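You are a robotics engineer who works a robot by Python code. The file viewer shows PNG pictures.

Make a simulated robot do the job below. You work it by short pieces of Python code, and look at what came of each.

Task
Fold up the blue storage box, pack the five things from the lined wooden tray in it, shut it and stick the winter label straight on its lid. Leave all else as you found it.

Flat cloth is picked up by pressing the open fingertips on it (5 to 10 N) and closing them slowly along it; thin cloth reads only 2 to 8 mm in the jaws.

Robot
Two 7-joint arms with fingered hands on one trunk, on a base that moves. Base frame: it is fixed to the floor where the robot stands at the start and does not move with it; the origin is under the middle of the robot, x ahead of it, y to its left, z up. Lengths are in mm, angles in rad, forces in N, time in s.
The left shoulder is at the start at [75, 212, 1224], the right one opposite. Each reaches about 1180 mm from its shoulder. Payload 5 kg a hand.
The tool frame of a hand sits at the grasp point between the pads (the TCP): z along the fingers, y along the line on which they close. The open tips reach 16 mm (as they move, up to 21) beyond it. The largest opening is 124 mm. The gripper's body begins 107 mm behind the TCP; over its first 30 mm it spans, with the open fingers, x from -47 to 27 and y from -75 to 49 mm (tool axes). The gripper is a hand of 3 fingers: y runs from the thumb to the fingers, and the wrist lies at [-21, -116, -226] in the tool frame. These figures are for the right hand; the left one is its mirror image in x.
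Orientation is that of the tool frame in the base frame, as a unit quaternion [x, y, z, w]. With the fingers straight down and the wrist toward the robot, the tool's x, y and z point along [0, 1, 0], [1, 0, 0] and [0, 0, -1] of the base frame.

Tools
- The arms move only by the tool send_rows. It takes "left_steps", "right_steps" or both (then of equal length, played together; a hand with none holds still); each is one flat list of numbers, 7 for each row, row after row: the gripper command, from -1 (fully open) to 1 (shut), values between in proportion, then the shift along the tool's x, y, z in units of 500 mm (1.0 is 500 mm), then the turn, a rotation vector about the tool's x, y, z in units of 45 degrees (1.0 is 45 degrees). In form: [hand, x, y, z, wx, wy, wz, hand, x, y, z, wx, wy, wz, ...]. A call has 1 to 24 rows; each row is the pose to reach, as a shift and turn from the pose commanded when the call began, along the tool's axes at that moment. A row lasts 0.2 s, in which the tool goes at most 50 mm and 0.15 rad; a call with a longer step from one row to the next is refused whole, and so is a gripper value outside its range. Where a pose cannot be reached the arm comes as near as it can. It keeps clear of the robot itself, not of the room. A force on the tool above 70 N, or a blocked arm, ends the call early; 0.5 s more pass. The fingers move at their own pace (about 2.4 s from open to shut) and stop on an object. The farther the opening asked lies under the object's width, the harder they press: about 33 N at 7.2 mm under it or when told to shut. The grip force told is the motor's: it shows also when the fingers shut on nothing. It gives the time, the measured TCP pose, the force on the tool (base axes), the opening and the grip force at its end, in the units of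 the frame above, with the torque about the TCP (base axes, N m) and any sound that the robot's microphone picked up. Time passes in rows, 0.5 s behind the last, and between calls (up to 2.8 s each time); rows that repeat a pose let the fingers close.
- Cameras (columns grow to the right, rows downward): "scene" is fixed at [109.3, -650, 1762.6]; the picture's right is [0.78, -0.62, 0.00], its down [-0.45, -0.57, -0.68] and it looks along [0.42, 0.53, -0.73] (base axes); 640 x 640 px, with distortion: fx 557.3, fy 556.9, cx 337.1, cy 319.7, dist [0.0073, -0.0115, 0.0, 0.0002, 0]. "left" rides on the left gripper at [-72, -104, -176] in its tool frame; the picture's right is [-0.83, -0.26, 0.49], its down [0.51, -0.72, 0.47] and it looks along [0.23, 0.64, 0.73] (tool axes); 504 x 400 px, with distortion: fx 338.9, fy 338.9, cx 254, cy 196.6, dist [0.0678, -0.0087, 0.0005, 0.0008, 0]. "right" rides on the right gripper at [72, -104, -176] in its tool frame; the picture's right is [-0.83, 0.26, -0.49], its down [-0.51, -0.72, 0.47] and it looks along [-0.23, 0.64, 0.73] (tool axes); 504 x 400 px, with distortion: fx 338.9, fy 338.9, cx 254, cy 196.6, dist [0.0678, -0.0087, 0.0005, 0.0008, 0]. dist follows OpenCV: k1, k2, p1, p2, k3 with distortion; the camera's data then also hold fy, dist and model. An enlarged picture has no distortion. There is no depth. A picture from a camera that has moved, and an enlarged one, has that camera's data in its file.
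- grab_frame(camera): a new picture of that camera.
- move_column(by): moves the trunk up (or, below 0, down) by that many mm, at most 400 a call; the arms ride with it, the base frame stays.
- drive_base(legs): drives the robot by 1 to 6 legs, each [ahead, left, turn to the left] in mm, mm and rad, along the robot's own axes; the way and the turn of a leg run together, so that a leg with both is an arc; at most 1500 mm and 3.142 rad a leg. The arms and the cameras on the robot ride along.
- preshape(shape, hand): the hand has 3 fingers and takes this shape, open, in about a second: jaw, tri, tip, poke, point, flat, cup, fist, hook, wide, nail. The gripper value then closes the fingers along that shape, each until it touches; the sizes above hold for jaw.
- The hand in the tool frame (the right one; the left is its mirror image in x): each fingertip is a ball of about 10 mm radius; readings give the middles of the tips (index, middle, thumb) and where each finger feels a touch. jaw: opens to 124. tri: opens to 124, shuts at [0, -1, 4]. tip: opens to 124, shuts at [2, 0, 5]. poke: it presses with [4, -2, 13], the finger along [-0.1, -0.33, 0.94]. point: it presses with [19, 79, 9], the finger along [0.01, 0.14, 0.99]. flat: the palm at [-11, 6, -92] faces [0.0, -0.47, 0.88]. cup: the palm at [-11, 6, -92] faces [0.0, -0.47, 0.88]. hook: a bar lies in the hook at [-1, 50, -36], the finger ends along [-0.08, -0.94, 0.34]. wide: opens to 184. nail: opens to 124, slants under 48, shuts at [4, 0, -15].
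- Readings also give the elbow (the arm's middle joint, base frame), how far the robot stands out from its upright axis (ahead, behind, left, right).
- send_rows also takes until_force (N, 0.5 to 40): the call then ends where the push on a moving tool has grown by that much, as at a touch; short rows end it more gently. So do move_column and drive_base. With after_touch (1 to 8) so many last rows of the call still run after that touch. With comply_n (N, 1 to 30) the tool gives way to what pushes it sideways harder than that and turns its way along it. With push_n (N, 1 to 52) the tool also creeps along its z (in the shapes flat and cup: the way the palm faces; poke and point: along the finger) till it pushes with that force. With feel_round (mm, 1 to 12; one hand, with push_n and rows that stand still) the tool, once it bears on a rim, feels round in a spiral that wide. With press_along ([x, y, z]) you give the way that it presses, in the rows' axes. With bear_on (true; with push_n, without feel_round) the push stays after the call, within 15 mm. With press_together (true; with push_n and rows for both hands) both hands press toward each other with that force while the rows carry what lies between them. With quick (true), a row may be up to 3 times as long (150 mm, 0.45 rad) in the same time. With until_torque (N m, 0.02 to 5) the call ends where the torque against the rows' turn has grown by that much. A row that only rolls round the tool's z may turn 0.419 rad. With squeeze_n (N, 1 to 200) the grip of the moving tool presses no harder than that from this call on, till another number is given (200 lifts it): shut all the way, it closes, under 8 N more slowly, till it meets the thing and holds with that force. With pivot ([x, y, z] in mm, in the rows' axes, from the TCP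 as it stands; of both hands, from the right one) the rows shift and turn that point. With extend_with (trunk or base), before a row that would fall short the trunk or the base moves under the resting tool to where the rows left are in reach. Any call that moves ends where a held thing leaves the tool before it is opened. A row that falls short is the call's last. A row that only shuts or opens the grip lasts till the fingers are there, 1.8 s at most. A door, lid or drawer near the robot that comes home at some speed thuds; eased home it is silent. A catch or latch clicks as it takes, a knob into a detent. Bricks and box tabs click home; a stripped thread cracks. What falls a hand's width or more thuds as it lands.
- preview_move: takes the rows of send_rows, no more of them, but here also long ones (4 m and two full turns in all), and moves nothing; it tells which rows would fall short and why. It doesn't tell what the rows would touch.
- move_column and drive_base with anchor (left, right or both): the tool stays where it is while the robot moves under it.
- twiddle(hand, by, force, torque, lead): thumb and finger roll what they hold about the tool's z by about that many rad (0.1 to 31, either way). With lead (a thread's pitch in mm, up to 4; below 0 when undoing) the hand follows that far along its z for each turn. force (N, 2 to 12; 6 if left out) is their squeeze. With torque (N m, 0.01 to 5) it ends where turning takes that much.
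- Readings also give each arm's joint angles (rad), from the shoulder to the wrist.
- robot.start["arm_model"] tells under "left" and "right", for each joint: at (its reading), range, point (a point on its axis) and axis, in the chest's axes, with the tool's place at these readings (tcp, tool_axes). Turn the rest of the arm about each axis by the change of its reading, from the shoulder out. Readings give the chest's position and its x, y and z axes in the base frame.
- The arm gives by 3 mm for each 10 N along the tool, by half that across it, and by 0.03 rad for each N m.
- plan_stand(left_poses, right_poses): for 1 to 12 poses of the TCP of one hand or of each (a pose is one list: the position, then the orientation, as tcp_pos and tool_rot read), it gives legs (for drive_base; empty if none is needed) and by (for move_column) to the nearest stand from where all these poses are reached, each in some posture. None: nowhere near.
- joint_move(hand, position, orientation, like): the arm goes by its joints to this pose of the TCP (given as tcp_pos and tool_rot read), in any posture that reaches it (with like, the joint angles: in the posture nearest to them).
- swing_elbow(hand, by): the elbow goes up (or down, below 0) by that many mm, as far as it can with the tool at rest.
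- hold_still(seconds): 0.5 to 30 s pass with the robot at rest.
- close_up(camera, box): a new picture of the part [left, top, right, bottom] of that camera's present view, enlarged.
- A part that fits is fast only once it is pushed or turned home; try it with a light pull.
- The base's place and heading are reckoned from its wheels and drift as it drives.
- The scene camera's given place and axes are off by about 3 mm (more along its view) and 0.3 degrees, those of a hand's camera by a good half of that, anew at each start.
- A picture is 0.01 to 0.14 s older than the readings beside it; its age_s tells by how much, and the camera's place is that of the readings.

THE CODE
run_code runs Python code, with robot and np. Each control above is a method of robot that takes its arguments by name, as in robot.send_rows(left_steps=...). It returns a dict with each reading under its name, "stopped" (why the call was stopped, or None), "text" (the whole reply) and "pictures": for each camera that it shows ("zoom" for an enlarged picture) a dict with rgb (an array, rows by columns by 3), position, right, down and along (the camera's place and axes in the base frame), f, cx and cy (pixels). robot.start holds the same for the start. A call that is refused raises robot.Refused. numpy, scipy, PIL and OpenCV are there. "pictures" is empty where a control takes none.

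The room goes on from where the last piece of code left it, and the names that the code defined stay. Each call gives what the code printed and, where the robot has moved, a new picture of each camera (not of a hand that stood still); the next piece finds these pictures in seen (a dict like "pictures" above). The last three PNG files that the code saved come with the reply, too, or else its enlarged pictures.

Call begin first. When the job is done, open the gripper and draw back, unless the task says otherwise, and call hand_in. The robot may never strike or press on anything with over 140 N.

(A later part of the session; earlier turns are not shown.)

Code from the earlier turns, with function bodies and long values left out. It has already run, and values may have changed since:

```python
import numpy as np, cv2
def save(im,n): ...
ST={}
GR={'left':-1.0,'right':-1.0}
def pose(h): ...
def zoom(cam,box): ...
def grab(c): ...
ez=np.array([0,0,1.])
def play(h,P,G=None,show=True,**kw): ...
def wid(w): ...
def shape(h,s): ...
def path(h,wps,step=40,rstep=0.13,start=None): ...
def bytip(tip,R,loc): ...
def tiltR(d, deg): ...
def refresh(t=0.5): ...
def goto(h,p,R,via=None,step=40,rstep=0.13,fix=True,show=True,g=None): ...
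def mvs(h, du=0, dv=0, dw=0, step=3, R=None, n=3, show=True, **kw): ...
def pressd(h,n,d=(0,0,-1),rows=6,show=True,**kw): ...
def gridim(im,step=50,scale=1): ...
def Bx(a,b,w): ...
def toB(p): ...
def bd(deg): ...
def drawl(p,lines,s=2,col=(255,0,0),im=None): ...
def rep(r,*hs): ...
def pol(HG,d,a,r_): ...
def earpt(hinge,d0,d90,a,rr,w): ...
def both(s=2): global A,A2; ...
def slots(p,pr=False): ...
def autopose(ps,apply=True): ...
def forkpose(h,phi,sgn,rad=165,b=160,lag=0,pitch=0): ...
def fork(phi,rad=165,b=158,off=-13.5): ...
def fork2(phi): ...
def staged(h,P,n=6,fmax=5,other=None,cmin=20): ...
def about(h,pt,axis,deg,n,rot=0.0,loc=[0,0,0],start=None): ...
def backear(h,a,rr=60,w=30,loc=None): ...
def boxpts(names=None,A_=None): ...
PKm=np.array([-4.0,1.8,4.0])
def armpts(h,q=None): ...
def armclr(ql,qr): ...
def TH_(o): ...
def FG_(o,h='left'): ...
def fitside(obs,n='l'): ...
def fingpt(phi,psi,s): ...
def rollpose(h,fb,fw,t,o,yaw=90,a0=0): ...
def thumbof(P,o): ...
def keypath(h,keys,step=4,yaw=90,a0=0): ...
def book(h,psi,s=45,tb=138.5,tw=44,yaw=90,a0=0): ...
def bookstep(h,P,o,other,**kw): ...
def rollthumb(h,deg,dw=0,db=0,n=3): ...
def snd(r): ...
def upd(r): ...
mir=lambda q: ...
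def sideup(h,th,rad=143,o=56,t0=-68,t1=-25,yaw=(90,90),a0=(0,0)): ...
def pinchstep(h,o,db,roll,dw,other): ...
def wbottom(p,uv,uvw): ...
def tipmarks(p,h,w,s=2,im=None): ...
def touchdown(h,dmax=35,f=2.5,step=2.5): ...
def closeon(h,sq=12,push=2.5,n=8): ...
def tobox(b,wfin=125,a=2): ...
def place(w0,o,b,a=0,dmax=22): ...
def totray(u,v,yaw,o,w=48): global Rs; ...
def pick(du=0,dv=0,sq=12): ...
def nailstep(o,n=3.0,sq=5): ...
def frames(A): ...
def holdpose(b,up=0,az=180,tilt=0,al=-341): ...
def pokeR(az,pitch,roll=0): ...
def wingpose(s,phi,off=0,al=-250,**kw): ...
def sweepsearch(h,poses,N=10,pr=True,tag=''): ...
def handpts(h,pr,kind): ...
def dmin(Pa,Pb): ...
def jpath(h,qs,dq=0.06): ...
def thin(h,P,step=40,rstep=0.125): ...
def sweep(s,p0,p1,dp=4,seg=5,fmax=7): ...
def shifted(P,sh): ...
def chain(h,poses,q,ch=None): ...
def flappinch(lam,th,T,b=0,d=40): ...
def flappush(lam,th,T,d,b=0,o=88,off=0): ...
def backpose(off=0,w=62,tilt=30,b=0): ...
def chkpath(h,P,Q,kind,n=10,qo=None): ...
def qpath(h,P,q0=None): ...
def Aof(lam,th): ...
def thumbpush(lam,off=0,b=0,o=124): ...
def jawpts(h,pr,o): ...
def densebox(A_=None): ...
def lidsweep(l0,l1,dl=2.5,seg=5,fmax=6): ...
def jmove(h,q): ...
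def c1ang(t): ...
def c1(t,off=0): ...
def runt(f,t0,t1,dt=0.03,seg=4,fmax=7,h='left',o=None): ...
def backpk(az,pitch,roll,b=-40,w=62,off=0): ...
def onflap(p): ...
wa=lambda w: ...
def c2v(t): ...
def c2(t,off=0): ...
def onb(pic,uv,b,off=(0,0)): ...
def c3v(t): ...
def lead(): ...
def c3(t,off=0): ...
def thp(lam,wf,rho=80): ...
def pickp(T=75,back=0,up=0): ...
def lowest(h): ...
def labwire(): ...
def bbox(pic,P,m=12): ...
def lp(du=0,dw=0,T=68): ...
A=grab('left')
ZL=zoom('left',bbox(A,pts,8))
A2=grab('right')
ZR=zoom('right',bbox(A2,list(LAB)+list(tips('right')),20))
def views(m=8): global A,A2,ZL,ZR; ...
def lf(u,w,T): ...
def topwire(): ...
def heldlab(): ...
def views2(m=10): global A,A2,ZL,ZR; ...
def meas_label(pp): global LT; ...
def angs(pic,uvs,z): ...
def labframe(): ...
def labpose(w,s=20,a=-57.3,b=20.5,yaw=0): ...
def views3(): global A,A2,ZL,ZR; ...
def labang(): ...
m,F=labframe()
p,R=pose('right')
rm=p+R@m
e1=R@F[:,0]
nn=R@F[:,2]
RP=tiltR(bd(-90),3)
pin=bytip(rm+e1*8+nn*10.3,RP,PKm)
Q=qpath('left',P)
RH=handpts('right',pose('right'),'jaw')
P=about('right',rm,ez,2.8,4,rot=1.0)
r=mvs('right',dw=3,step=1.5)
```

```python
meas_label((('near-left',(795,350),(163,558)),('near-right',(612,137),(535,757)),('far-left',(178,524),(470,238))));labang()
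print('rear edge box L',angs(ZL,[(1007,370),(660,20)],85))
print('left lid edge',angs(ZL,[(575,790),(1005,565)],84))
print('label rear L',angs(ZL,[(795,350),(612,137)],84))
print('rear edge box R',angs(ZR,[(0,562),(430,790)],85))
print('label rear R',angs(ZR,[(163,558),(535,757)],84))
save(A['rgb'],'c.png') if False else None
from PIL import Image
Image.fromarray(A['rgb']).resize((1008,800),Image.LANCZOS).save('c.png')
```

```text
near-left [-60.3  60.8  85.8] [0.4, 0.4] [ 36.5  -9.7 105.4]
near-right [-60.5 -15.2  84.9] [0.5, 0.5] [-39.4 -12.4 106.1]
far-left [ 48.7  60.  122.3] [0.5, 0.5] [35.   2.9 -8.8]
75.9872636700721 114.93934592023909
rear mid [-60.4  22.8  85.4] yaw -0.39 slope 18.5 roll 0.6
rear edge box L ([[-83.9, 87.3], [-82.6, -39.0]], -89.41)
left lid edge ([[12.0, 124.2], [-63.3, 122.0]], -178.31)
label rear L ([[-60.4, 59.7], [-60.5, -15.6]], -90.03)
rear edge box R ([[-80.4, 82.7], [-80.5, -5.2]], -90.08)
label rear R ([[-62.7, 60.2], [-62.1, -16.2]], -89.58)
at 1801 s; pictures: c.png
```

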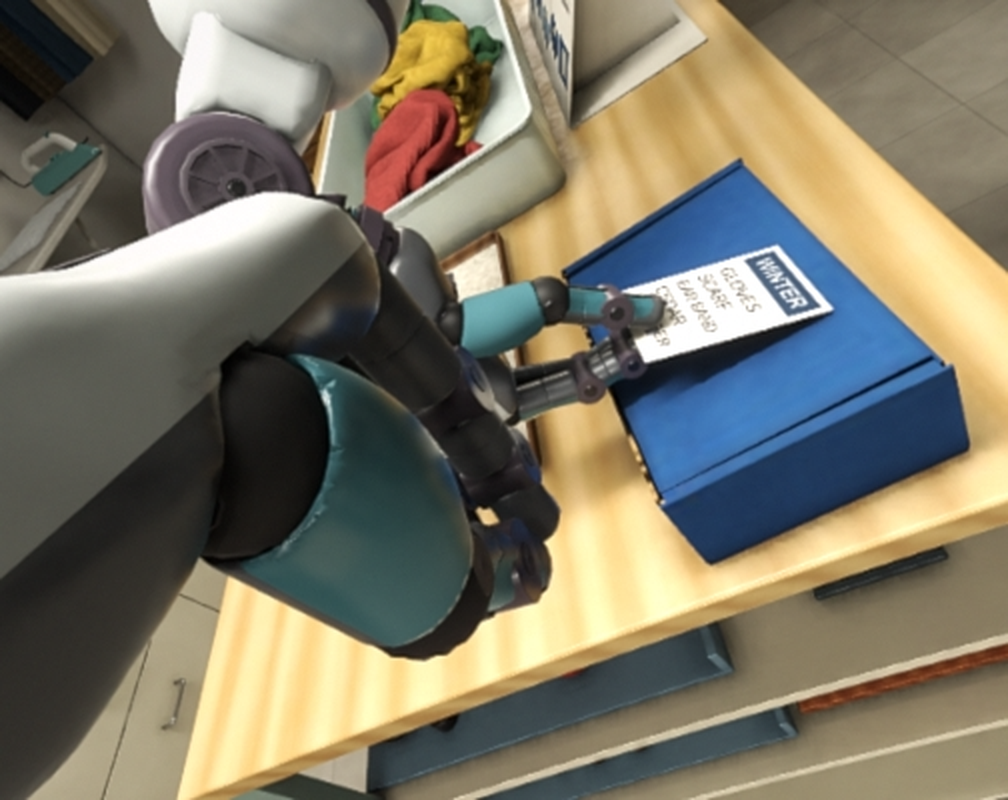

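```python
m,F=labframe();p,R=pose('right');rm=p+R@m;e1=R@F[:,0];e2=R@F[:,1];nn=np.cross(e1,e2);nn*=np.sign(nn[2])
print(toB(rm),nn,PKm)
shape('left','poke')
RP=tiltR(bd(-90),3);pin=bytip(rm+e1*10+nn*10.3,RP,PKm)
print(toB(pin[0]))
print(GR)
r=goto('left',pin[0]+ez*110,RP,via=[(Bx(20,170,250),RP)],step=30)
print(ST['left_fingertips'])
rep(r,'right')
```

```text
[-60.44  22.8   85.36] [-0.31 -0.06  0.95] [-4.   1.8  4. ]
[-50.22  24.23 102.39]
{'left': -1, 'right': 1.0}
  > right_touch: [[9.2, -1.1, 4.2], [-15.8, -0.3, 4.0], [-0.1, -0.8, 3.3]]
left tcp [-50.3  23.2 211.5] tips [[-55.7, 21.9, 207.0], [-37.4, 25.2, 267.7], [-59.2, 24.2, 261.7]] F [-0.1 -0.6 -0.2] w 0.0 clr (473, 'hand')
[[-5.4, 1.5, 4.4], [12.9, -5.1, -56.0], [-8.9, -3.7, -50.1]]
  > right_touch: [[9.2, -1.1, 4.2], [-15.8, -0.3, 4.0], [-0.1, -0.8, 3.3]]
right tcp [ 40.3  24.9 119.6] tips [[38.3, 32.9, 111.2], [39.3, 9.6, 111.6], [33.0, 24.7, 127.8]] F [-0.1  0.2  0.1] w 0.0 clr (240, 'upper')
at 1806 s; pictures: scene, left
```

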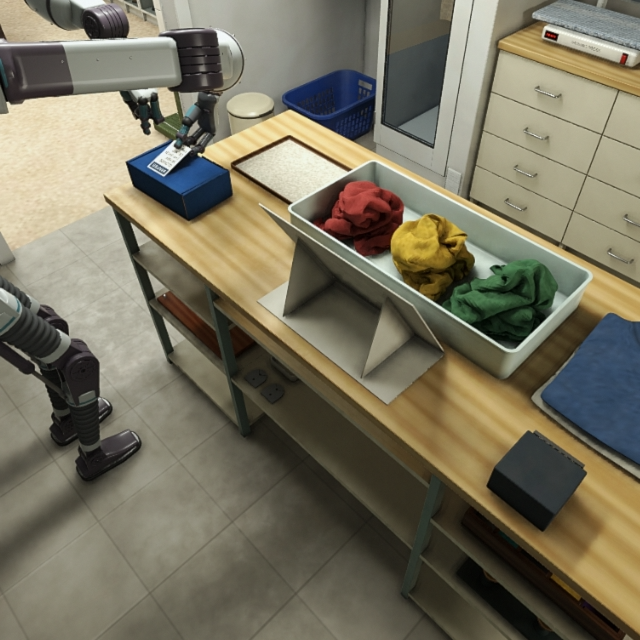

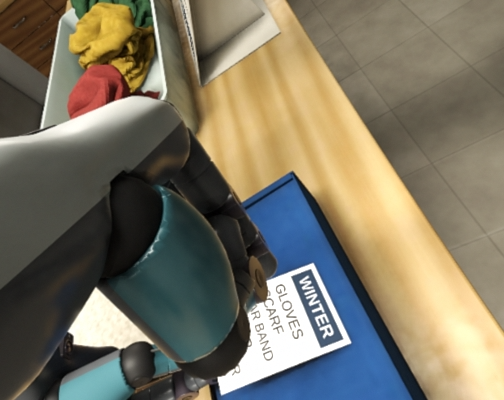

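```python
PKl=np.array(ST['left_fingertips'][0]);pin=bytip(rm+e1*10+nn*10.3,RP,PKl)
P=path('left',[(pin[0]+ez*12,RP)],step=10)
r,ok=staged('left',P,5,3,'right')
r=goto('left',pin[0]+ez*12,RP,step=5)
views3()
```

```text
5 / 10 F [ 0.   0.1 -0.2] [] [ 0.  -0.2 -0.1] 469
10 / 10 F [ 0.6 -0.1 -0.4] [] [ 0.4 -0.1 -0.2] 467
  > right_touch: [[8.8, -0.5, 4.6], [-15.1, -2.0, 3.7], [-0.5, -0.9, 3.5]]
left tcp [-48.   22.7 115.8] tips [[-53.4, 21.4, 111.3], [-35.2, 24.8, 172.0], [-57.0, 23.6, 166.0]] F [0.1 0.1 0.6] w 0.0 clr (469, 'hand')
at 1811 s; pictures: scene, left, a.png, b.png
```

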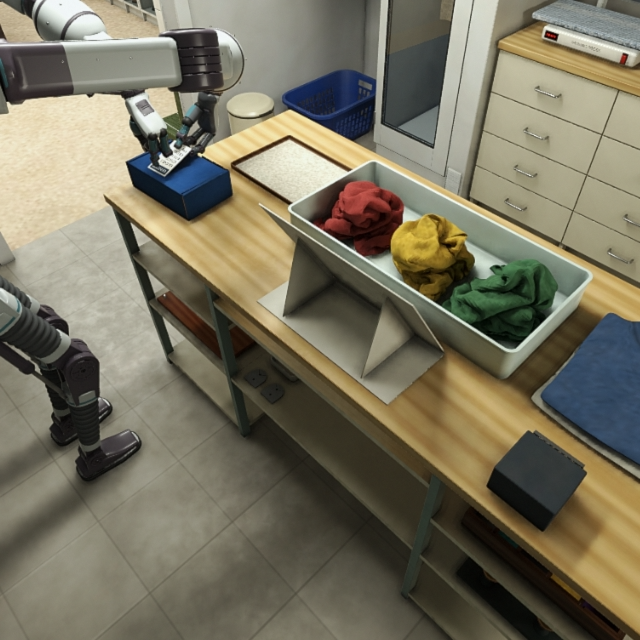

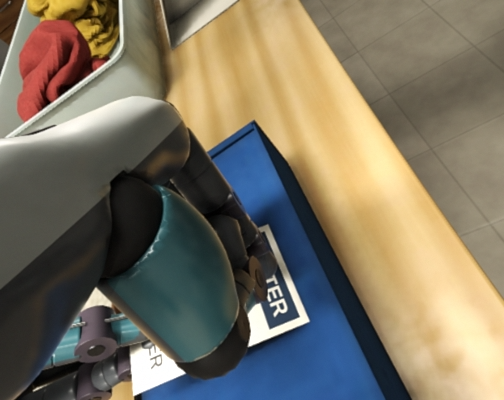

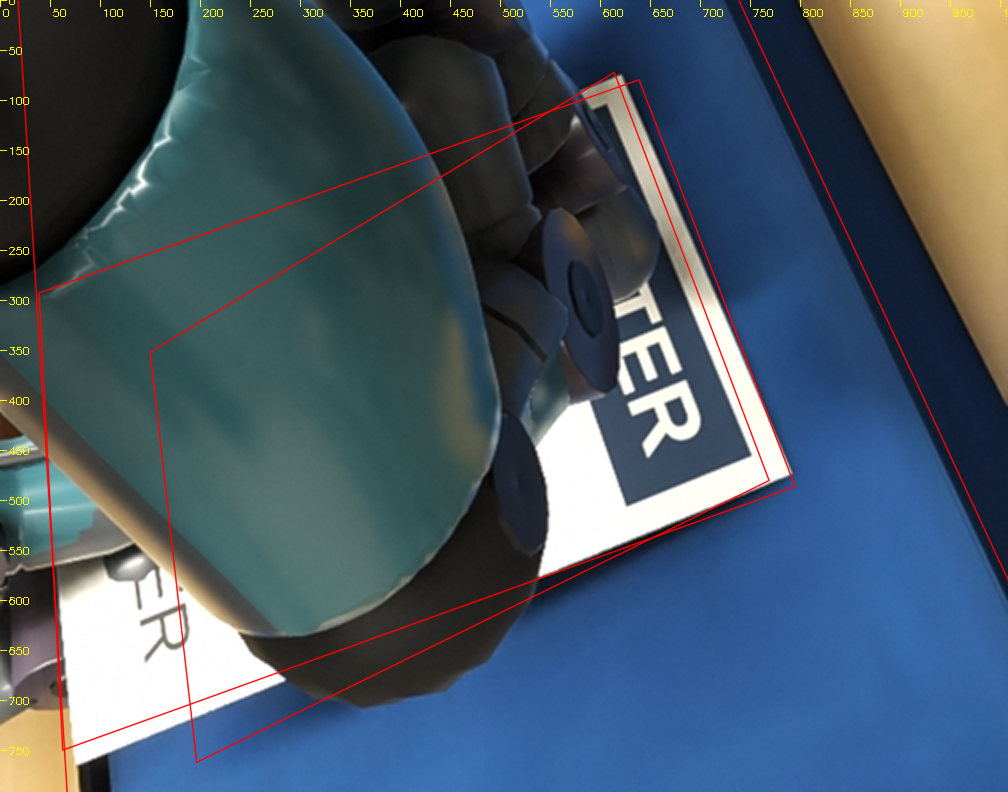

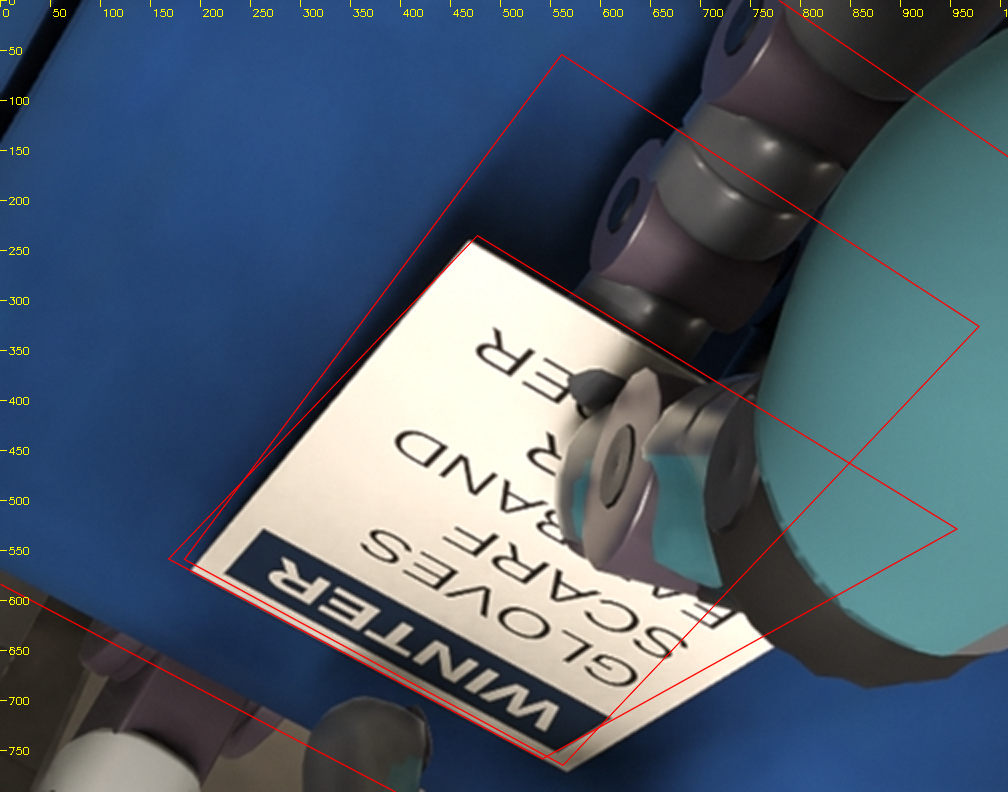

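```python
meas_label((('near-left',(791,474),(191,569)),('near-right',(622,75),(567,771)),('far-left',(75,765),(468,241))));labang()
print('label rear L',angs(ZL,[(791,474),(622,75)],85))
print('label rear R',angs(ZR,[(191,569),(567,771)],85))
print('box rear L',angs(ZL,[(1007,597),(722,0)],85))
```

```text
near-left [-60.3  57.6  85. ] [1.2, 1.2] [ 33.3  -9.1 105.7]
near-right [-58.2 -18.3  86.2] [1.2, 1.2] [-42.5 -12.8 103.4]
far-left [ 47.2  61.5 121.6] [1.1, 1.1] [36.5  2.9 -7.2]
75.98895743297595 113.58923981518653
rear mid [-59.2  19.6  85.6] yaw 1.97 slope 18.8 roll -1.0
label rear L ([[-60.3, 58.8], [-58.0, -17.7]], -88.25)
label rear R ([[-60.6, 56.5], [-60.2, -20.4]], -89.67)
box rear L ([[-82.2, 85.4], [-80.6, -20.9]], -89.12)
at 1811 s; pictures: none, as the robot has not moved
```

```python
r=mvs('left',dw=-8,step=2,n=2)
r=pressd('left',2.0,rows=12,bear_on=True)
rep(r,'right')
views3()
```

```text
> right_touch: [[9.5, -0.1, 4.0], [-15.8, -2.2, 4.5], [-0.5, -0.9, 4.1]]
left tcp [-48.9  25.4 106.3] tips [[-54.3, 24.1, 101.8], [-36.1, 27.5, 162.5], [-57.8, 26.3, 156.5]] F [0.1 0.2 0.2] w 0.0 clr (470, 'hand')
  > left_touch: [[3.1, 4.1, 13.9], -, -]
  > right_touch: [[7.9, -1.0, 3.7], [-16.1, -1.4, 3.8], [0.1, -1.0, 3.4]]
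left tcp [-48.9  24.5 104.7] tips [[-53.2, 23.9, 99.8], [-36.1, 26.8, 160.9], [-57.9, 25.6, 154.9]] F [-0.4 -0.1  1.4] w 0.0 clr (471, 'hand')
  > left_touch: [[3.1, 4.1, 13.9], -, -]
  > right_touch: [[7.9, -1.0, 3.7], [-16.1, -1.4, 3.8], [0.1, -1.0, 3.4]]
right tcp [ 40.2  24.9 119.9] tips [[38.7, 34.1, 112.2], [40.5, 8.5, 111.2], [32.0, 24.0, 127.7]] F [0.3 0.2 0.1] w 0.0 clr (240, 'upper')
at 1816 s; pictures: scene, left, a.png, b.png
```

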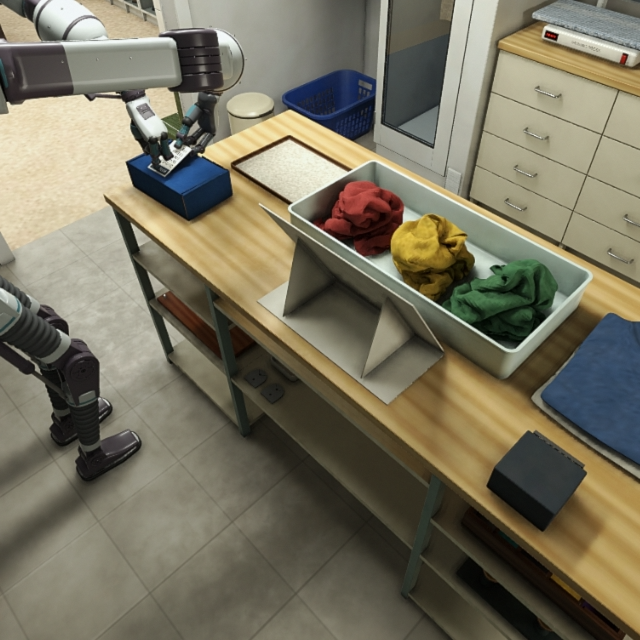

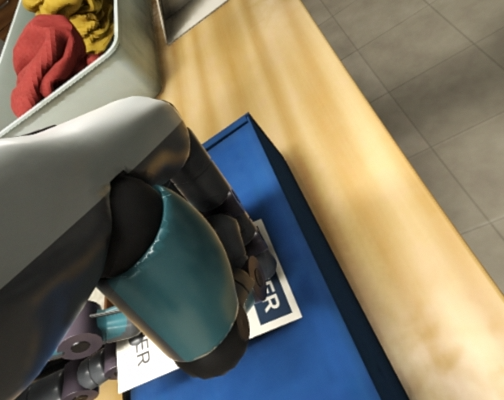

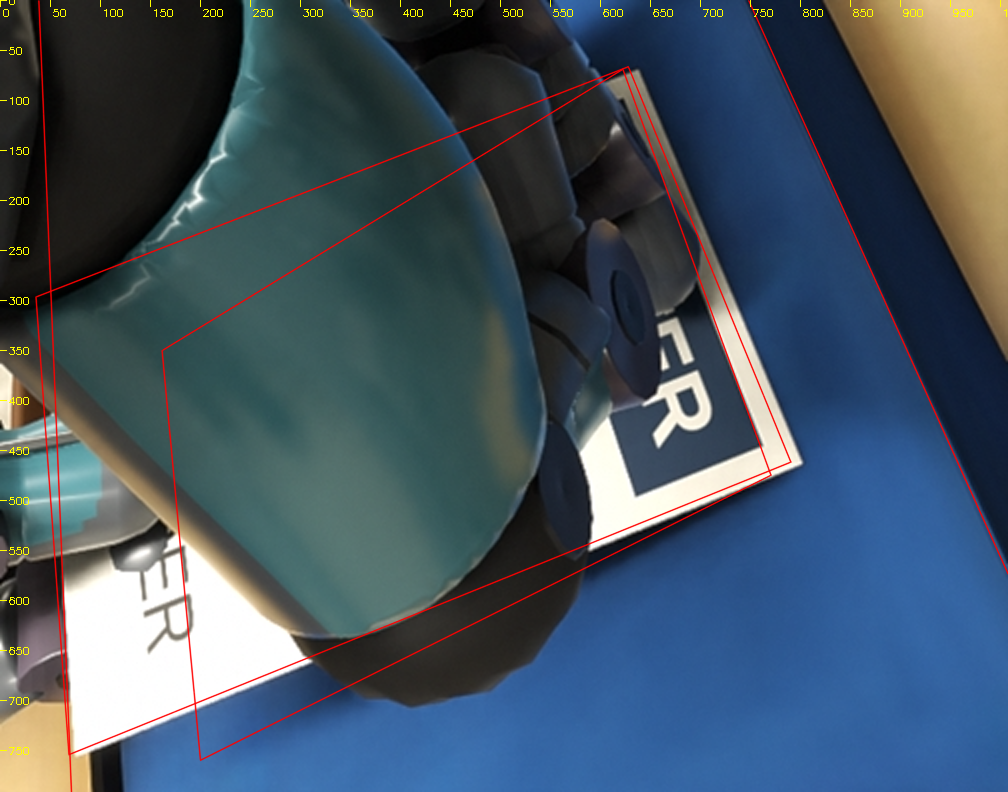

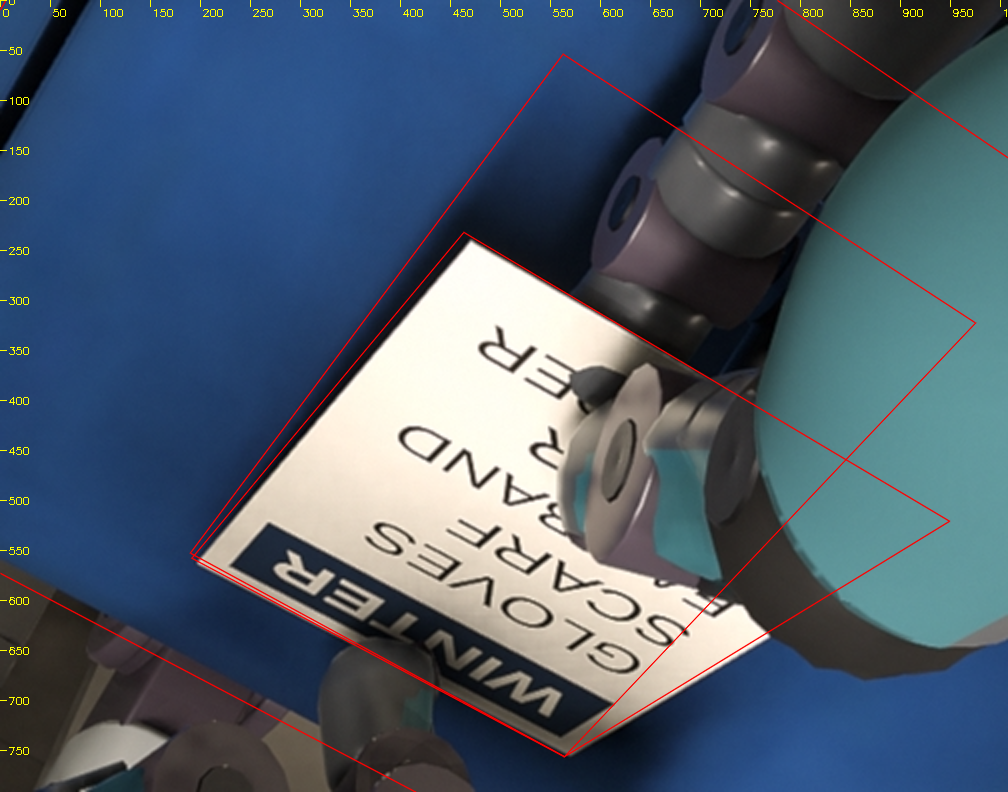

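```python
meas_label((('near-left',(802,463),(196,563)),('near-right',(638,71),(570,755)),('far-left',(76,756),(470,239))));labang()
print('label rear L',angs(ZL,[(802,463),(638,71)],85))
print('label rear R',angs(ZR,[(196,563),(570,755)],85))
print('box rear L',angs(ZL,[(1007,575),(742,0)],85))
print('box rear R',angs(ZR,[(0,559),(440,790)],85))
print(ST['left_joint angles'])
```

```text
near-left [-61.6  57.3  83.9] [1.0, 1.0] [ 32.9  -8.7 107.3]
near-right [-58.9 -19.   83.9] [1.0, 1.0] [-43.4 -11.  105. ]
far-left [ 46.6  61.1 120.9] [0.9, 0.9] [36.   3.2 -6.4]
76.35073430445235 114.38740813945846
rear mid [-60.2  19.2  83.9] yaw 2.03 slope 18.9 roll -0.0
label rear L ([[-61.9, 58.7], [-59.3, -17.0]], -88.03)
label rear R ([[-60.8, 56.5], [-58.4, -19.6]], -88.23)
box rear L ([[-83.1, 83.6], [-82.3, -19.0]], -89.51)
box rear R ([[-81.7, 84.4], [-81.3, -5.8]], -89.79)
[1.639, 0.709, -1.923, 2.019, 1.379, -0.637, -0.182]
at 1816 s; pictures: none, as the robot has not moved
```

```python
m,F=labframe();p,R=pose('right');rm=p+R@m
P=about('right',rm,ez,-1.8,4,rot=1.0);P+=[P[-1]]*2
r=play('right',P,show=False);rep(r,'right','left')
views3()
```

```text
> left_touch: [[3.2, 4.9, 13.2], -, -]
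  > right_touch: [[9.7, -0.5, 4.2], [-16.1, -1.8, 4.2], [0.3, -0.5, 3.6]]
right tcp [ 39.6  22.5 120. ] tips [[38.4, 31.7, 112.3], [39.4, 6.1, 111.3], [31.5, 21.8, 127.8]] F [ 0.1 -0.  -0.2] w 0.0 clr (235, 'upper')
left tcp [-48.9  24.6 104.3] tips [[-52.9, 24.1, 100.1], [-36.1, 26.9, 160.5], [-57.9, 25.7, 154.5]] F [-0.3 -0.4  2.2] w 0.0 clr (471, 'hand')
at 1818 s; pictures: scene, a.png, b.png
```

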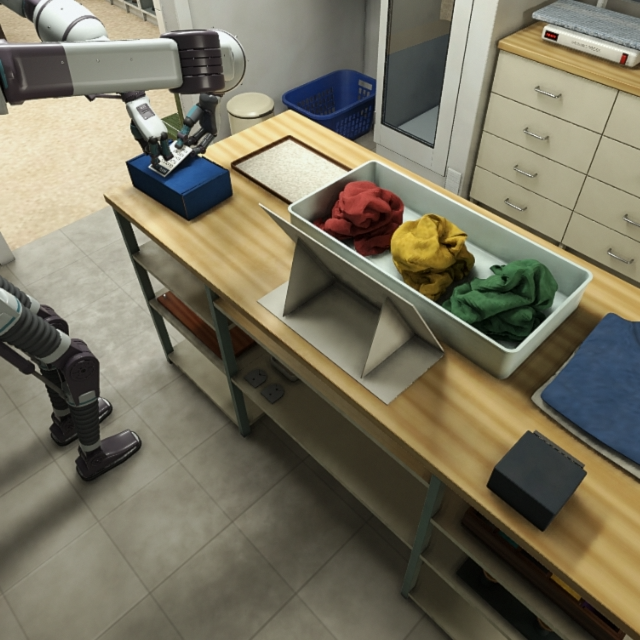

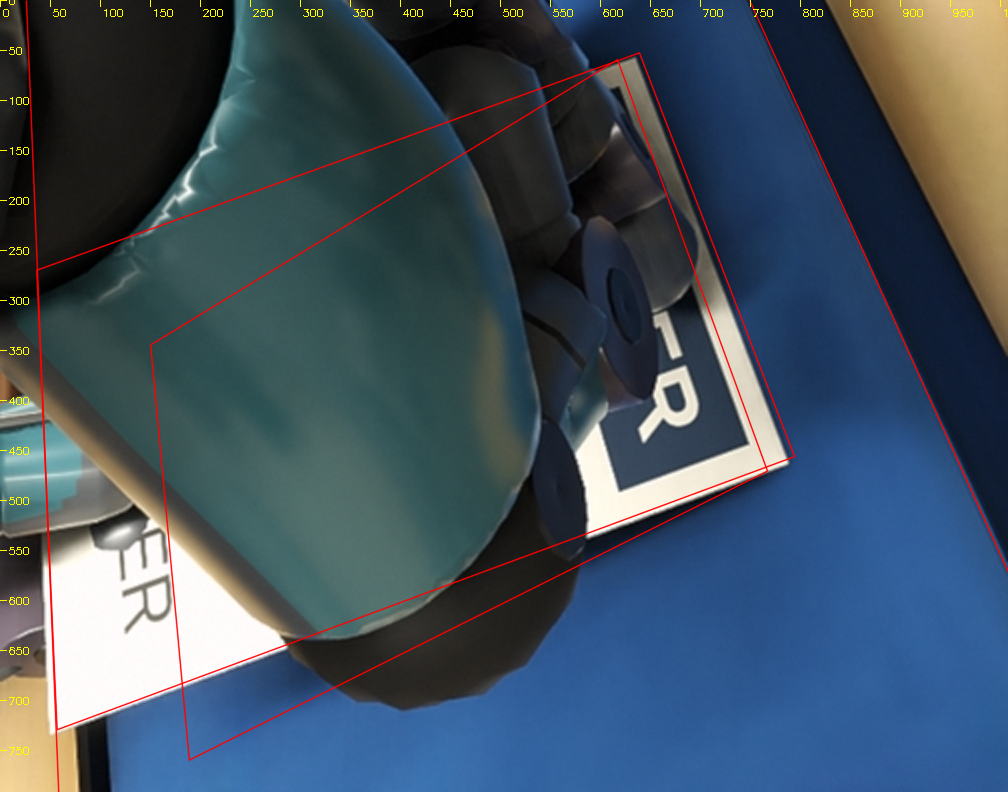

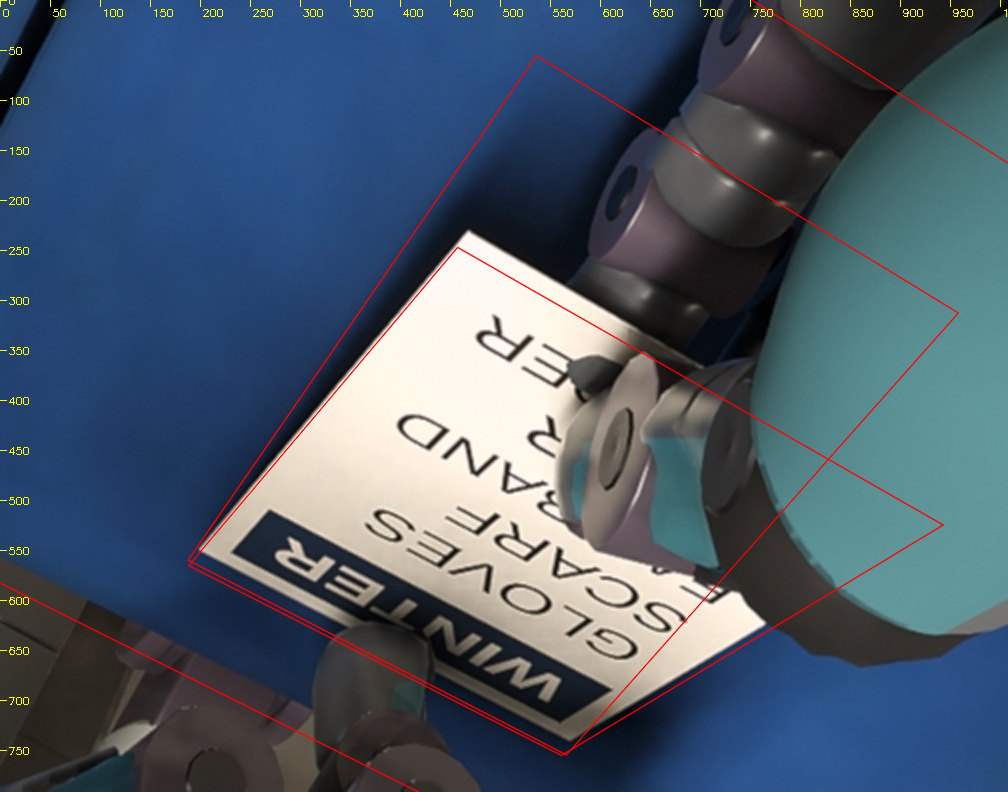

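```python
meas_label((('near-left',(789,464),(198,549)),('near-right',(635,58),(570,739)),('far-left',(51,734),(469,231))));labang()
print('label rear L',angs(ZL,[(789,464),(635,58)],85))
print('label rear R',angs(ZR,[(198,549),(570,739)],85))
print('box rear L',angs(ZL,[(1007,578),(743,0)],85))
print('box rear R',angs(ZR,[(0,562),(462,790)],85))
print(ST['right_fingertips'],ST['right_grip_width'],ST['right_grip_force'])
p,R=pose('right');print('axes in box',[(np.array([bd(0),bd(90),ez])@R[:,i]).round(2) for i in range(3)])
```

```text
near-left [-59.3  57.7  82. ] [0.0, 0.0] [ 32.8  -5.8 106.6]
near-right [-59.  -19.2  81.9] [0.3, 0.3] [-44.1  -8.1 104.4]
far-left [ 49.4  58.1 120.1] [0.0, 0.0] [35.8  5.1 -8. ]
76.94983147761951 115.14561412601105
rear mid [-59.1  19.3  81.9] yaw 0.18 slope 19.4 roll 0.0
label rear L ([[-60.2, 58.7], [-59.9, -17.5]], -89.81)
label rear R ([[-56.1, 58.1], [-55.6, -17.4]], -89.63)
box rear L ([[-82.9, 84.3], [-82.3, -16.6]], -89.68)
box rear R ([[-80.1, 85.4], [-79.2, -8.3]], -89.45)
[[8.9, 6.8, 4.6], [-16.7, 7.3, 3.4], [-0.4, -10.5, 4.1]] 0.0 6.8
axes in box [array([0.01, 1.  , 0.04]), array([ 0.42,  0.03, -0.91]), array([-0.91,  0.03, -0.42])]
at 1818 s; pictures: none, as the robot has not moved
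```

```python
p,R=pose('right')
g=wid(7)
P=[(p+ez*1,R),(p+ez*2,R),(p+ez*2.5,R)]+[(p+ez*2.5,R)]*3
r=play('right',P,G=[g]*6,show=False);rep(r,'right','left');print(ST['right_fingertips'])
views3()
```

```text
> left_touch: [[2.6, 3.8, 12.9], -, -]
  > right_touch: [[8.7, 3.3, 4.2], -, -]
right tcp [ 40.7  21.  123.9] tips [[41.2, 30.6, 110.0], [41.1, 5.1, 109.5], [31.2, 20.6, 134.9]] F [ 0.3  0.2 -0.3] w 4.9 clr (241, 'upper')
left tcp [-48.1  23.6 103.2] tips [[-52.1, 23.2, 99.0], [-35.2, 26.0, 159.4], [-57.0, 24.7, 153.4]] F [ 0.3 -0.2  2.4] w 0.0 clr (470, 'hand')
[[9.1, 13.1, 5.6], [-16.4, 12.8, 5.2], [0.0, -14.0, 4.0]]
at 1820 s; pictures: scene, right, a.png, b.png
```

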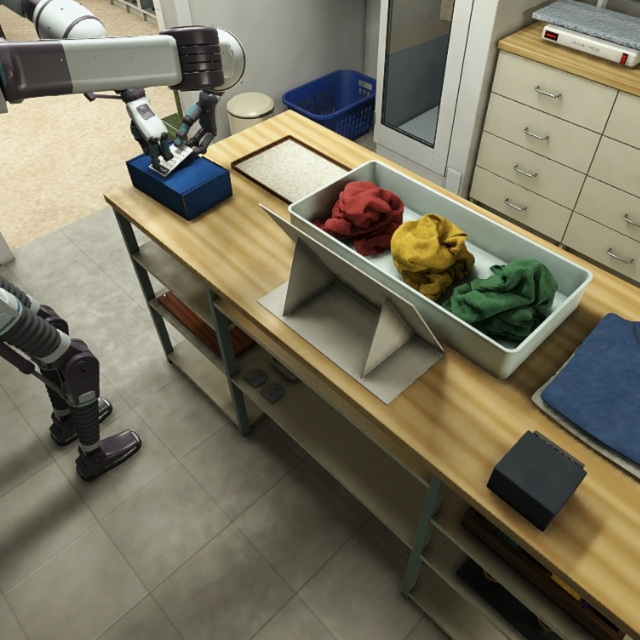

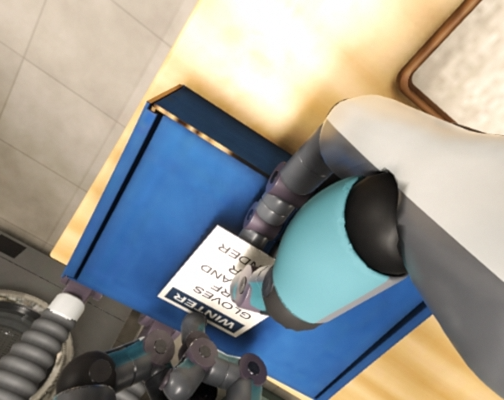

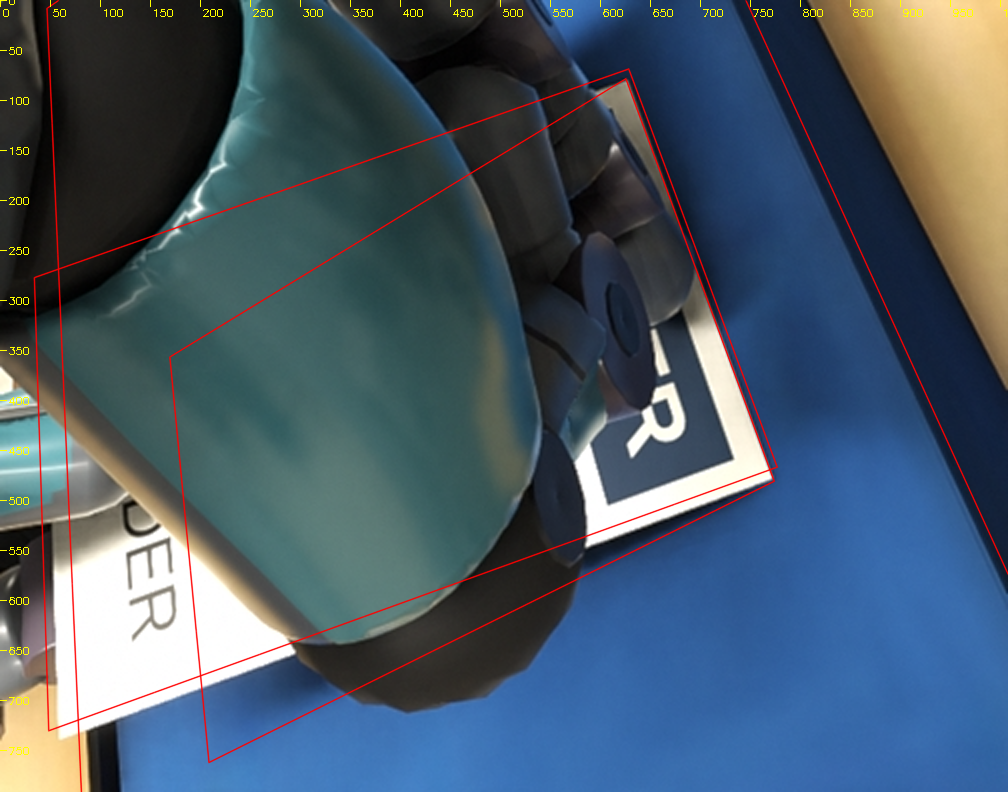

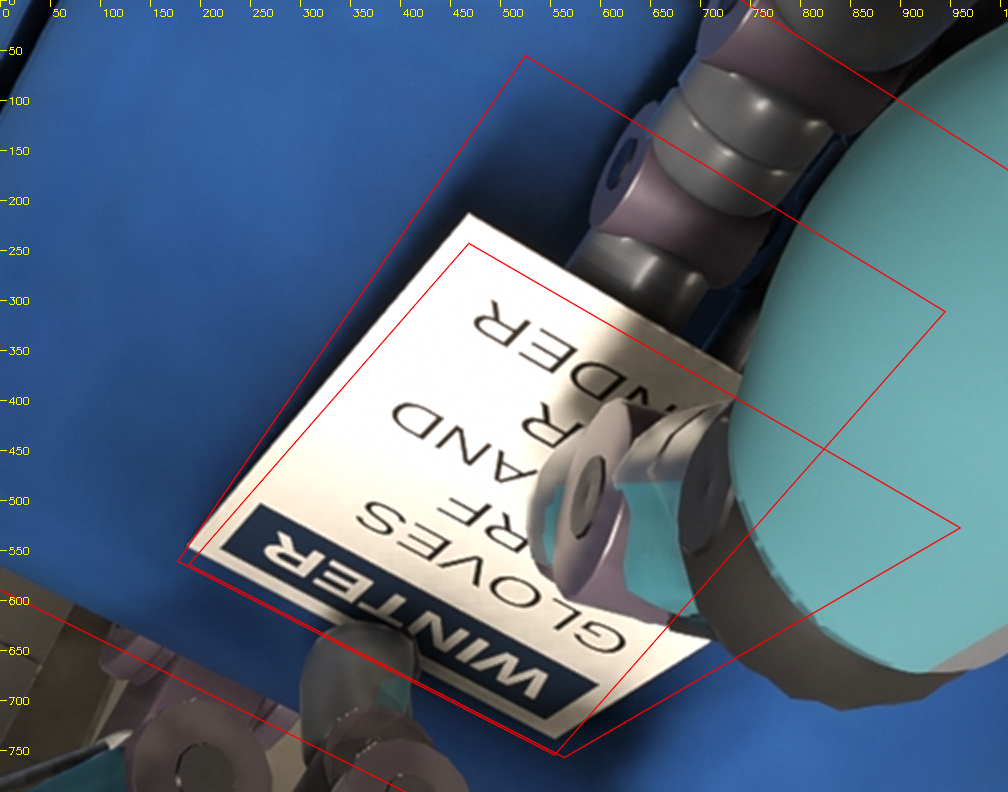

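```python
meas_label((('near-left',(773,480),(188,547)),('near-right',(626,80),(555,738)),('far-left',(59,739),(469,213))));labang()
m,F=labframe();p,R=pose('right');e1=R@F[:,0]
yw=np.degrees(np.arctan2(e1@bd(90),e1@bd(0)))
if abs(yw)<1.2:
    P=path('right',[(p+bd(0)*36+ez*1,R)],step=3);P+=[P[-1]]*2
    r=play('right',P,show=False);rep(r,'right','left')
    def views4():
        global A,A2,ZL,ZR
        refresh();pts=list(topwire()[1])+[Bx(-85,20,85),Bx(-85,70,85),Bx(85,60,85),Bx(85,-20,85)]
        A=grab('left');ZL=zoom('left',bbox(A,pts,8));save(gridim(drawl(ZL,topwire())),'a.png')
        A2=grab('right');ZR=zoom('right',bbox(A2,pts,8));save(gridim(drawl(ZR,topwire())),'b.png')
    views4()
```

```text
near-left [-56.3  58.   84.2] [0.2, 0.2] [ 34.   -3.6 105.7]
near-right [-56.6 -17.9  84.7] [0.9, 0.9] [-41.8  -6.5 103.5]
far-left [ 52.   57.8 120.5] [0.4, 0.4] [36.8  9.  -7.9]
75.91670129329499 114.27443753955981
rear mid [-56.5  20.1  84.5] yaw -0.1 slope 18.5 roll -0.4
  > left_touch: [[-7.8, 6.0, 14.9], -, -]
right tcp [ 75.2  23.6 122.7] tips [[76.2, 33.3, 108.4], [75.6, 7.8, 108.2], [65.7, 23.3, 133.7]] F [ 0.   0.3 -0.1] w 6.1 clr (254, 'upper')
left tcp [-48.1  24.3 101.3] tips [[-52.1, 23.9, 97.1], [-35.1, 26.7, 157.5], [-56.9, 25.4, 151.5]] F [-0.   0.   2.7] w 0.0 clr (470, 'hand')
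at 1824 s; pictures: scene, right, a.png, b.png
```

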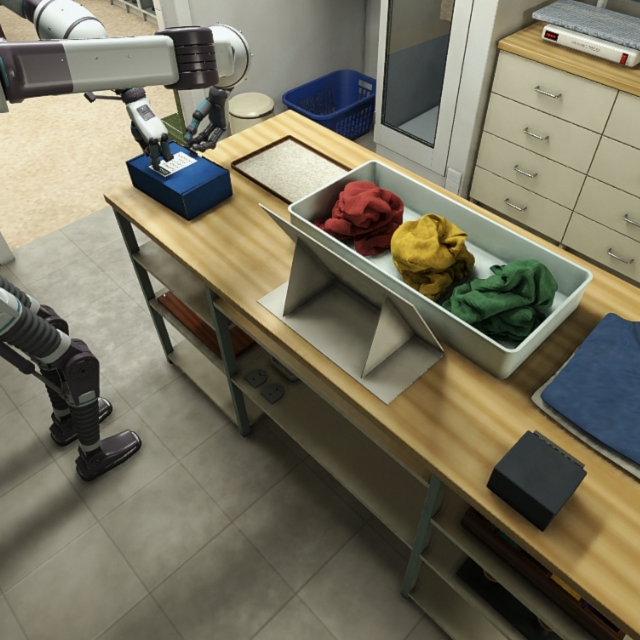

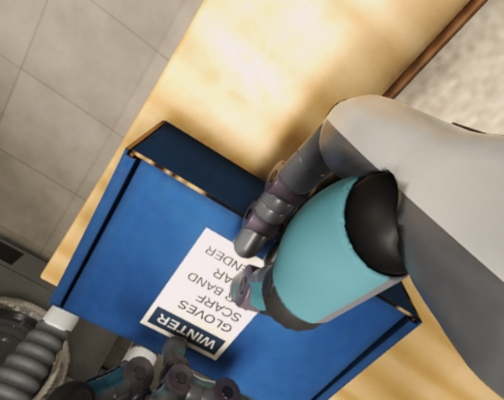

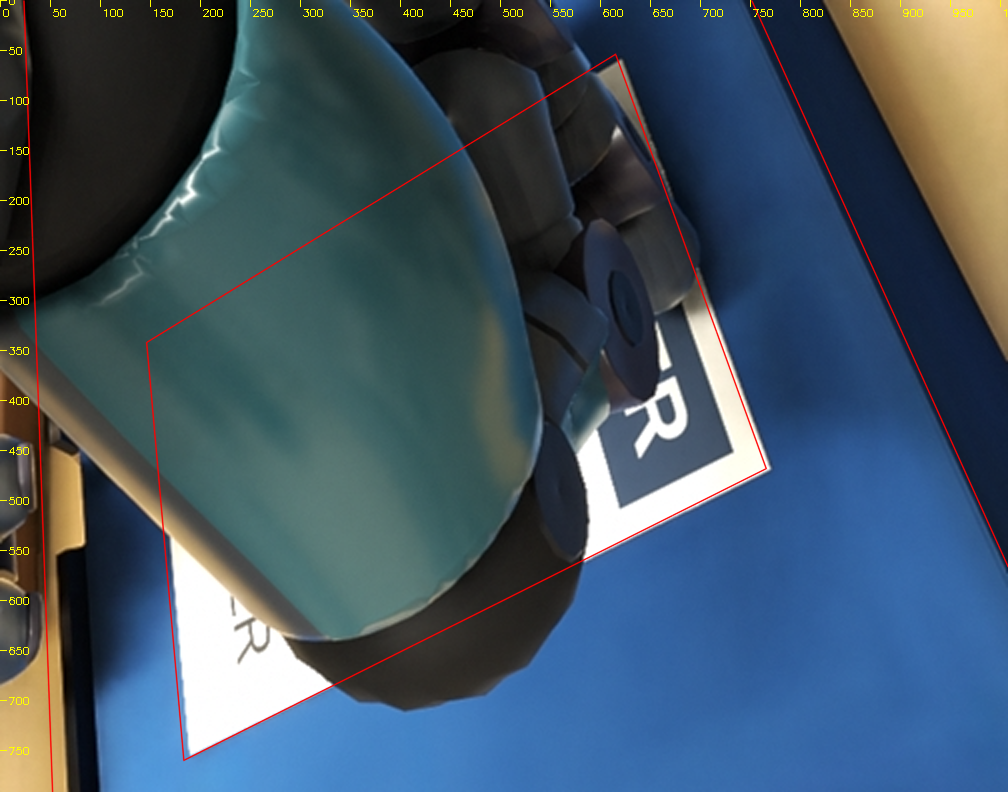

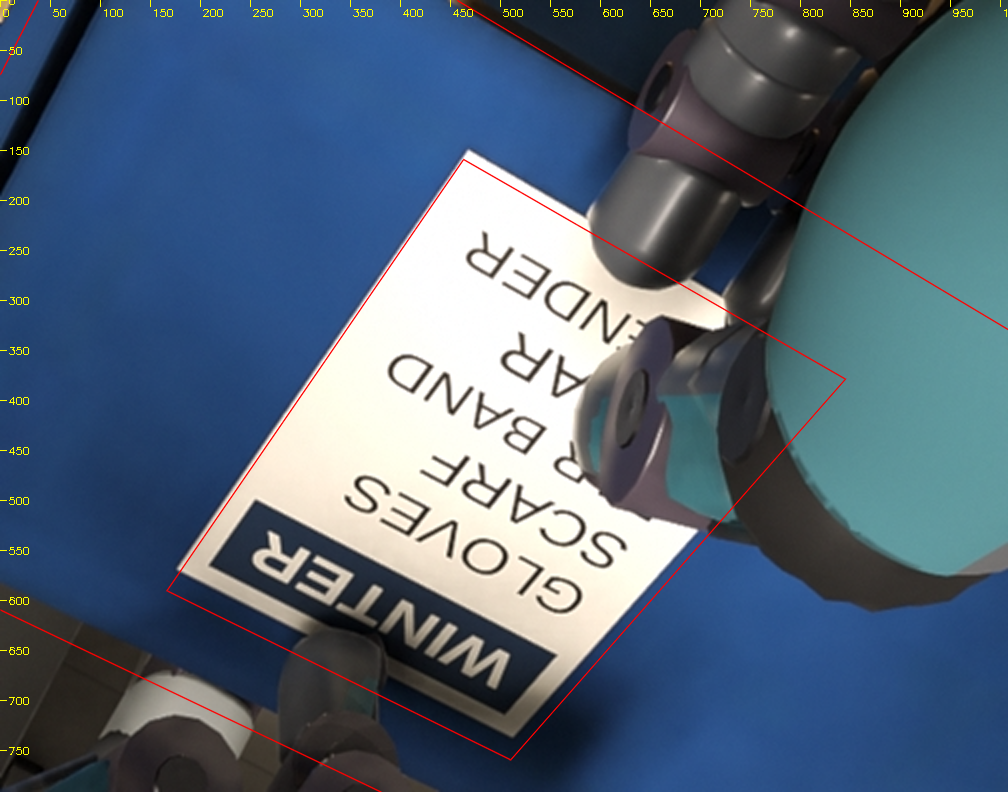

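```python
p,R=pose('right')
r=goto('right',p+ez*70+bd(0)*20,R,via=[(p+ez*15+bd(0)*3,R)],step=10)
r=pressd('left',8.0,rows=12)
views4()
```

```text
> left_touch: [[-7.5, 6.1, 14.9], -, -]
right tcp [ 95.9  24.5 194.4] tips [[97.0, 34.2, 180.1], [96.4, 8.6, 179.9], [86.4, 24.1, 205.4]] F [0.  0.  0.1] w 6.1 clr (279, 'upper')
  > left_touch: [[-7.6, 7.0, 15.1], -, -]
left tcp [-48.2  24.7 100.9] tips [[-52.5, 22.3, 96.8], [-35.2, 27.1, 157.1], [-57.0, 25.9, 151.1]] F [-0.3  1.9  7.7] w 0.0 clr (470, 'hand')
at 1830 s; pictures: scene, right, a.png, b.png
```

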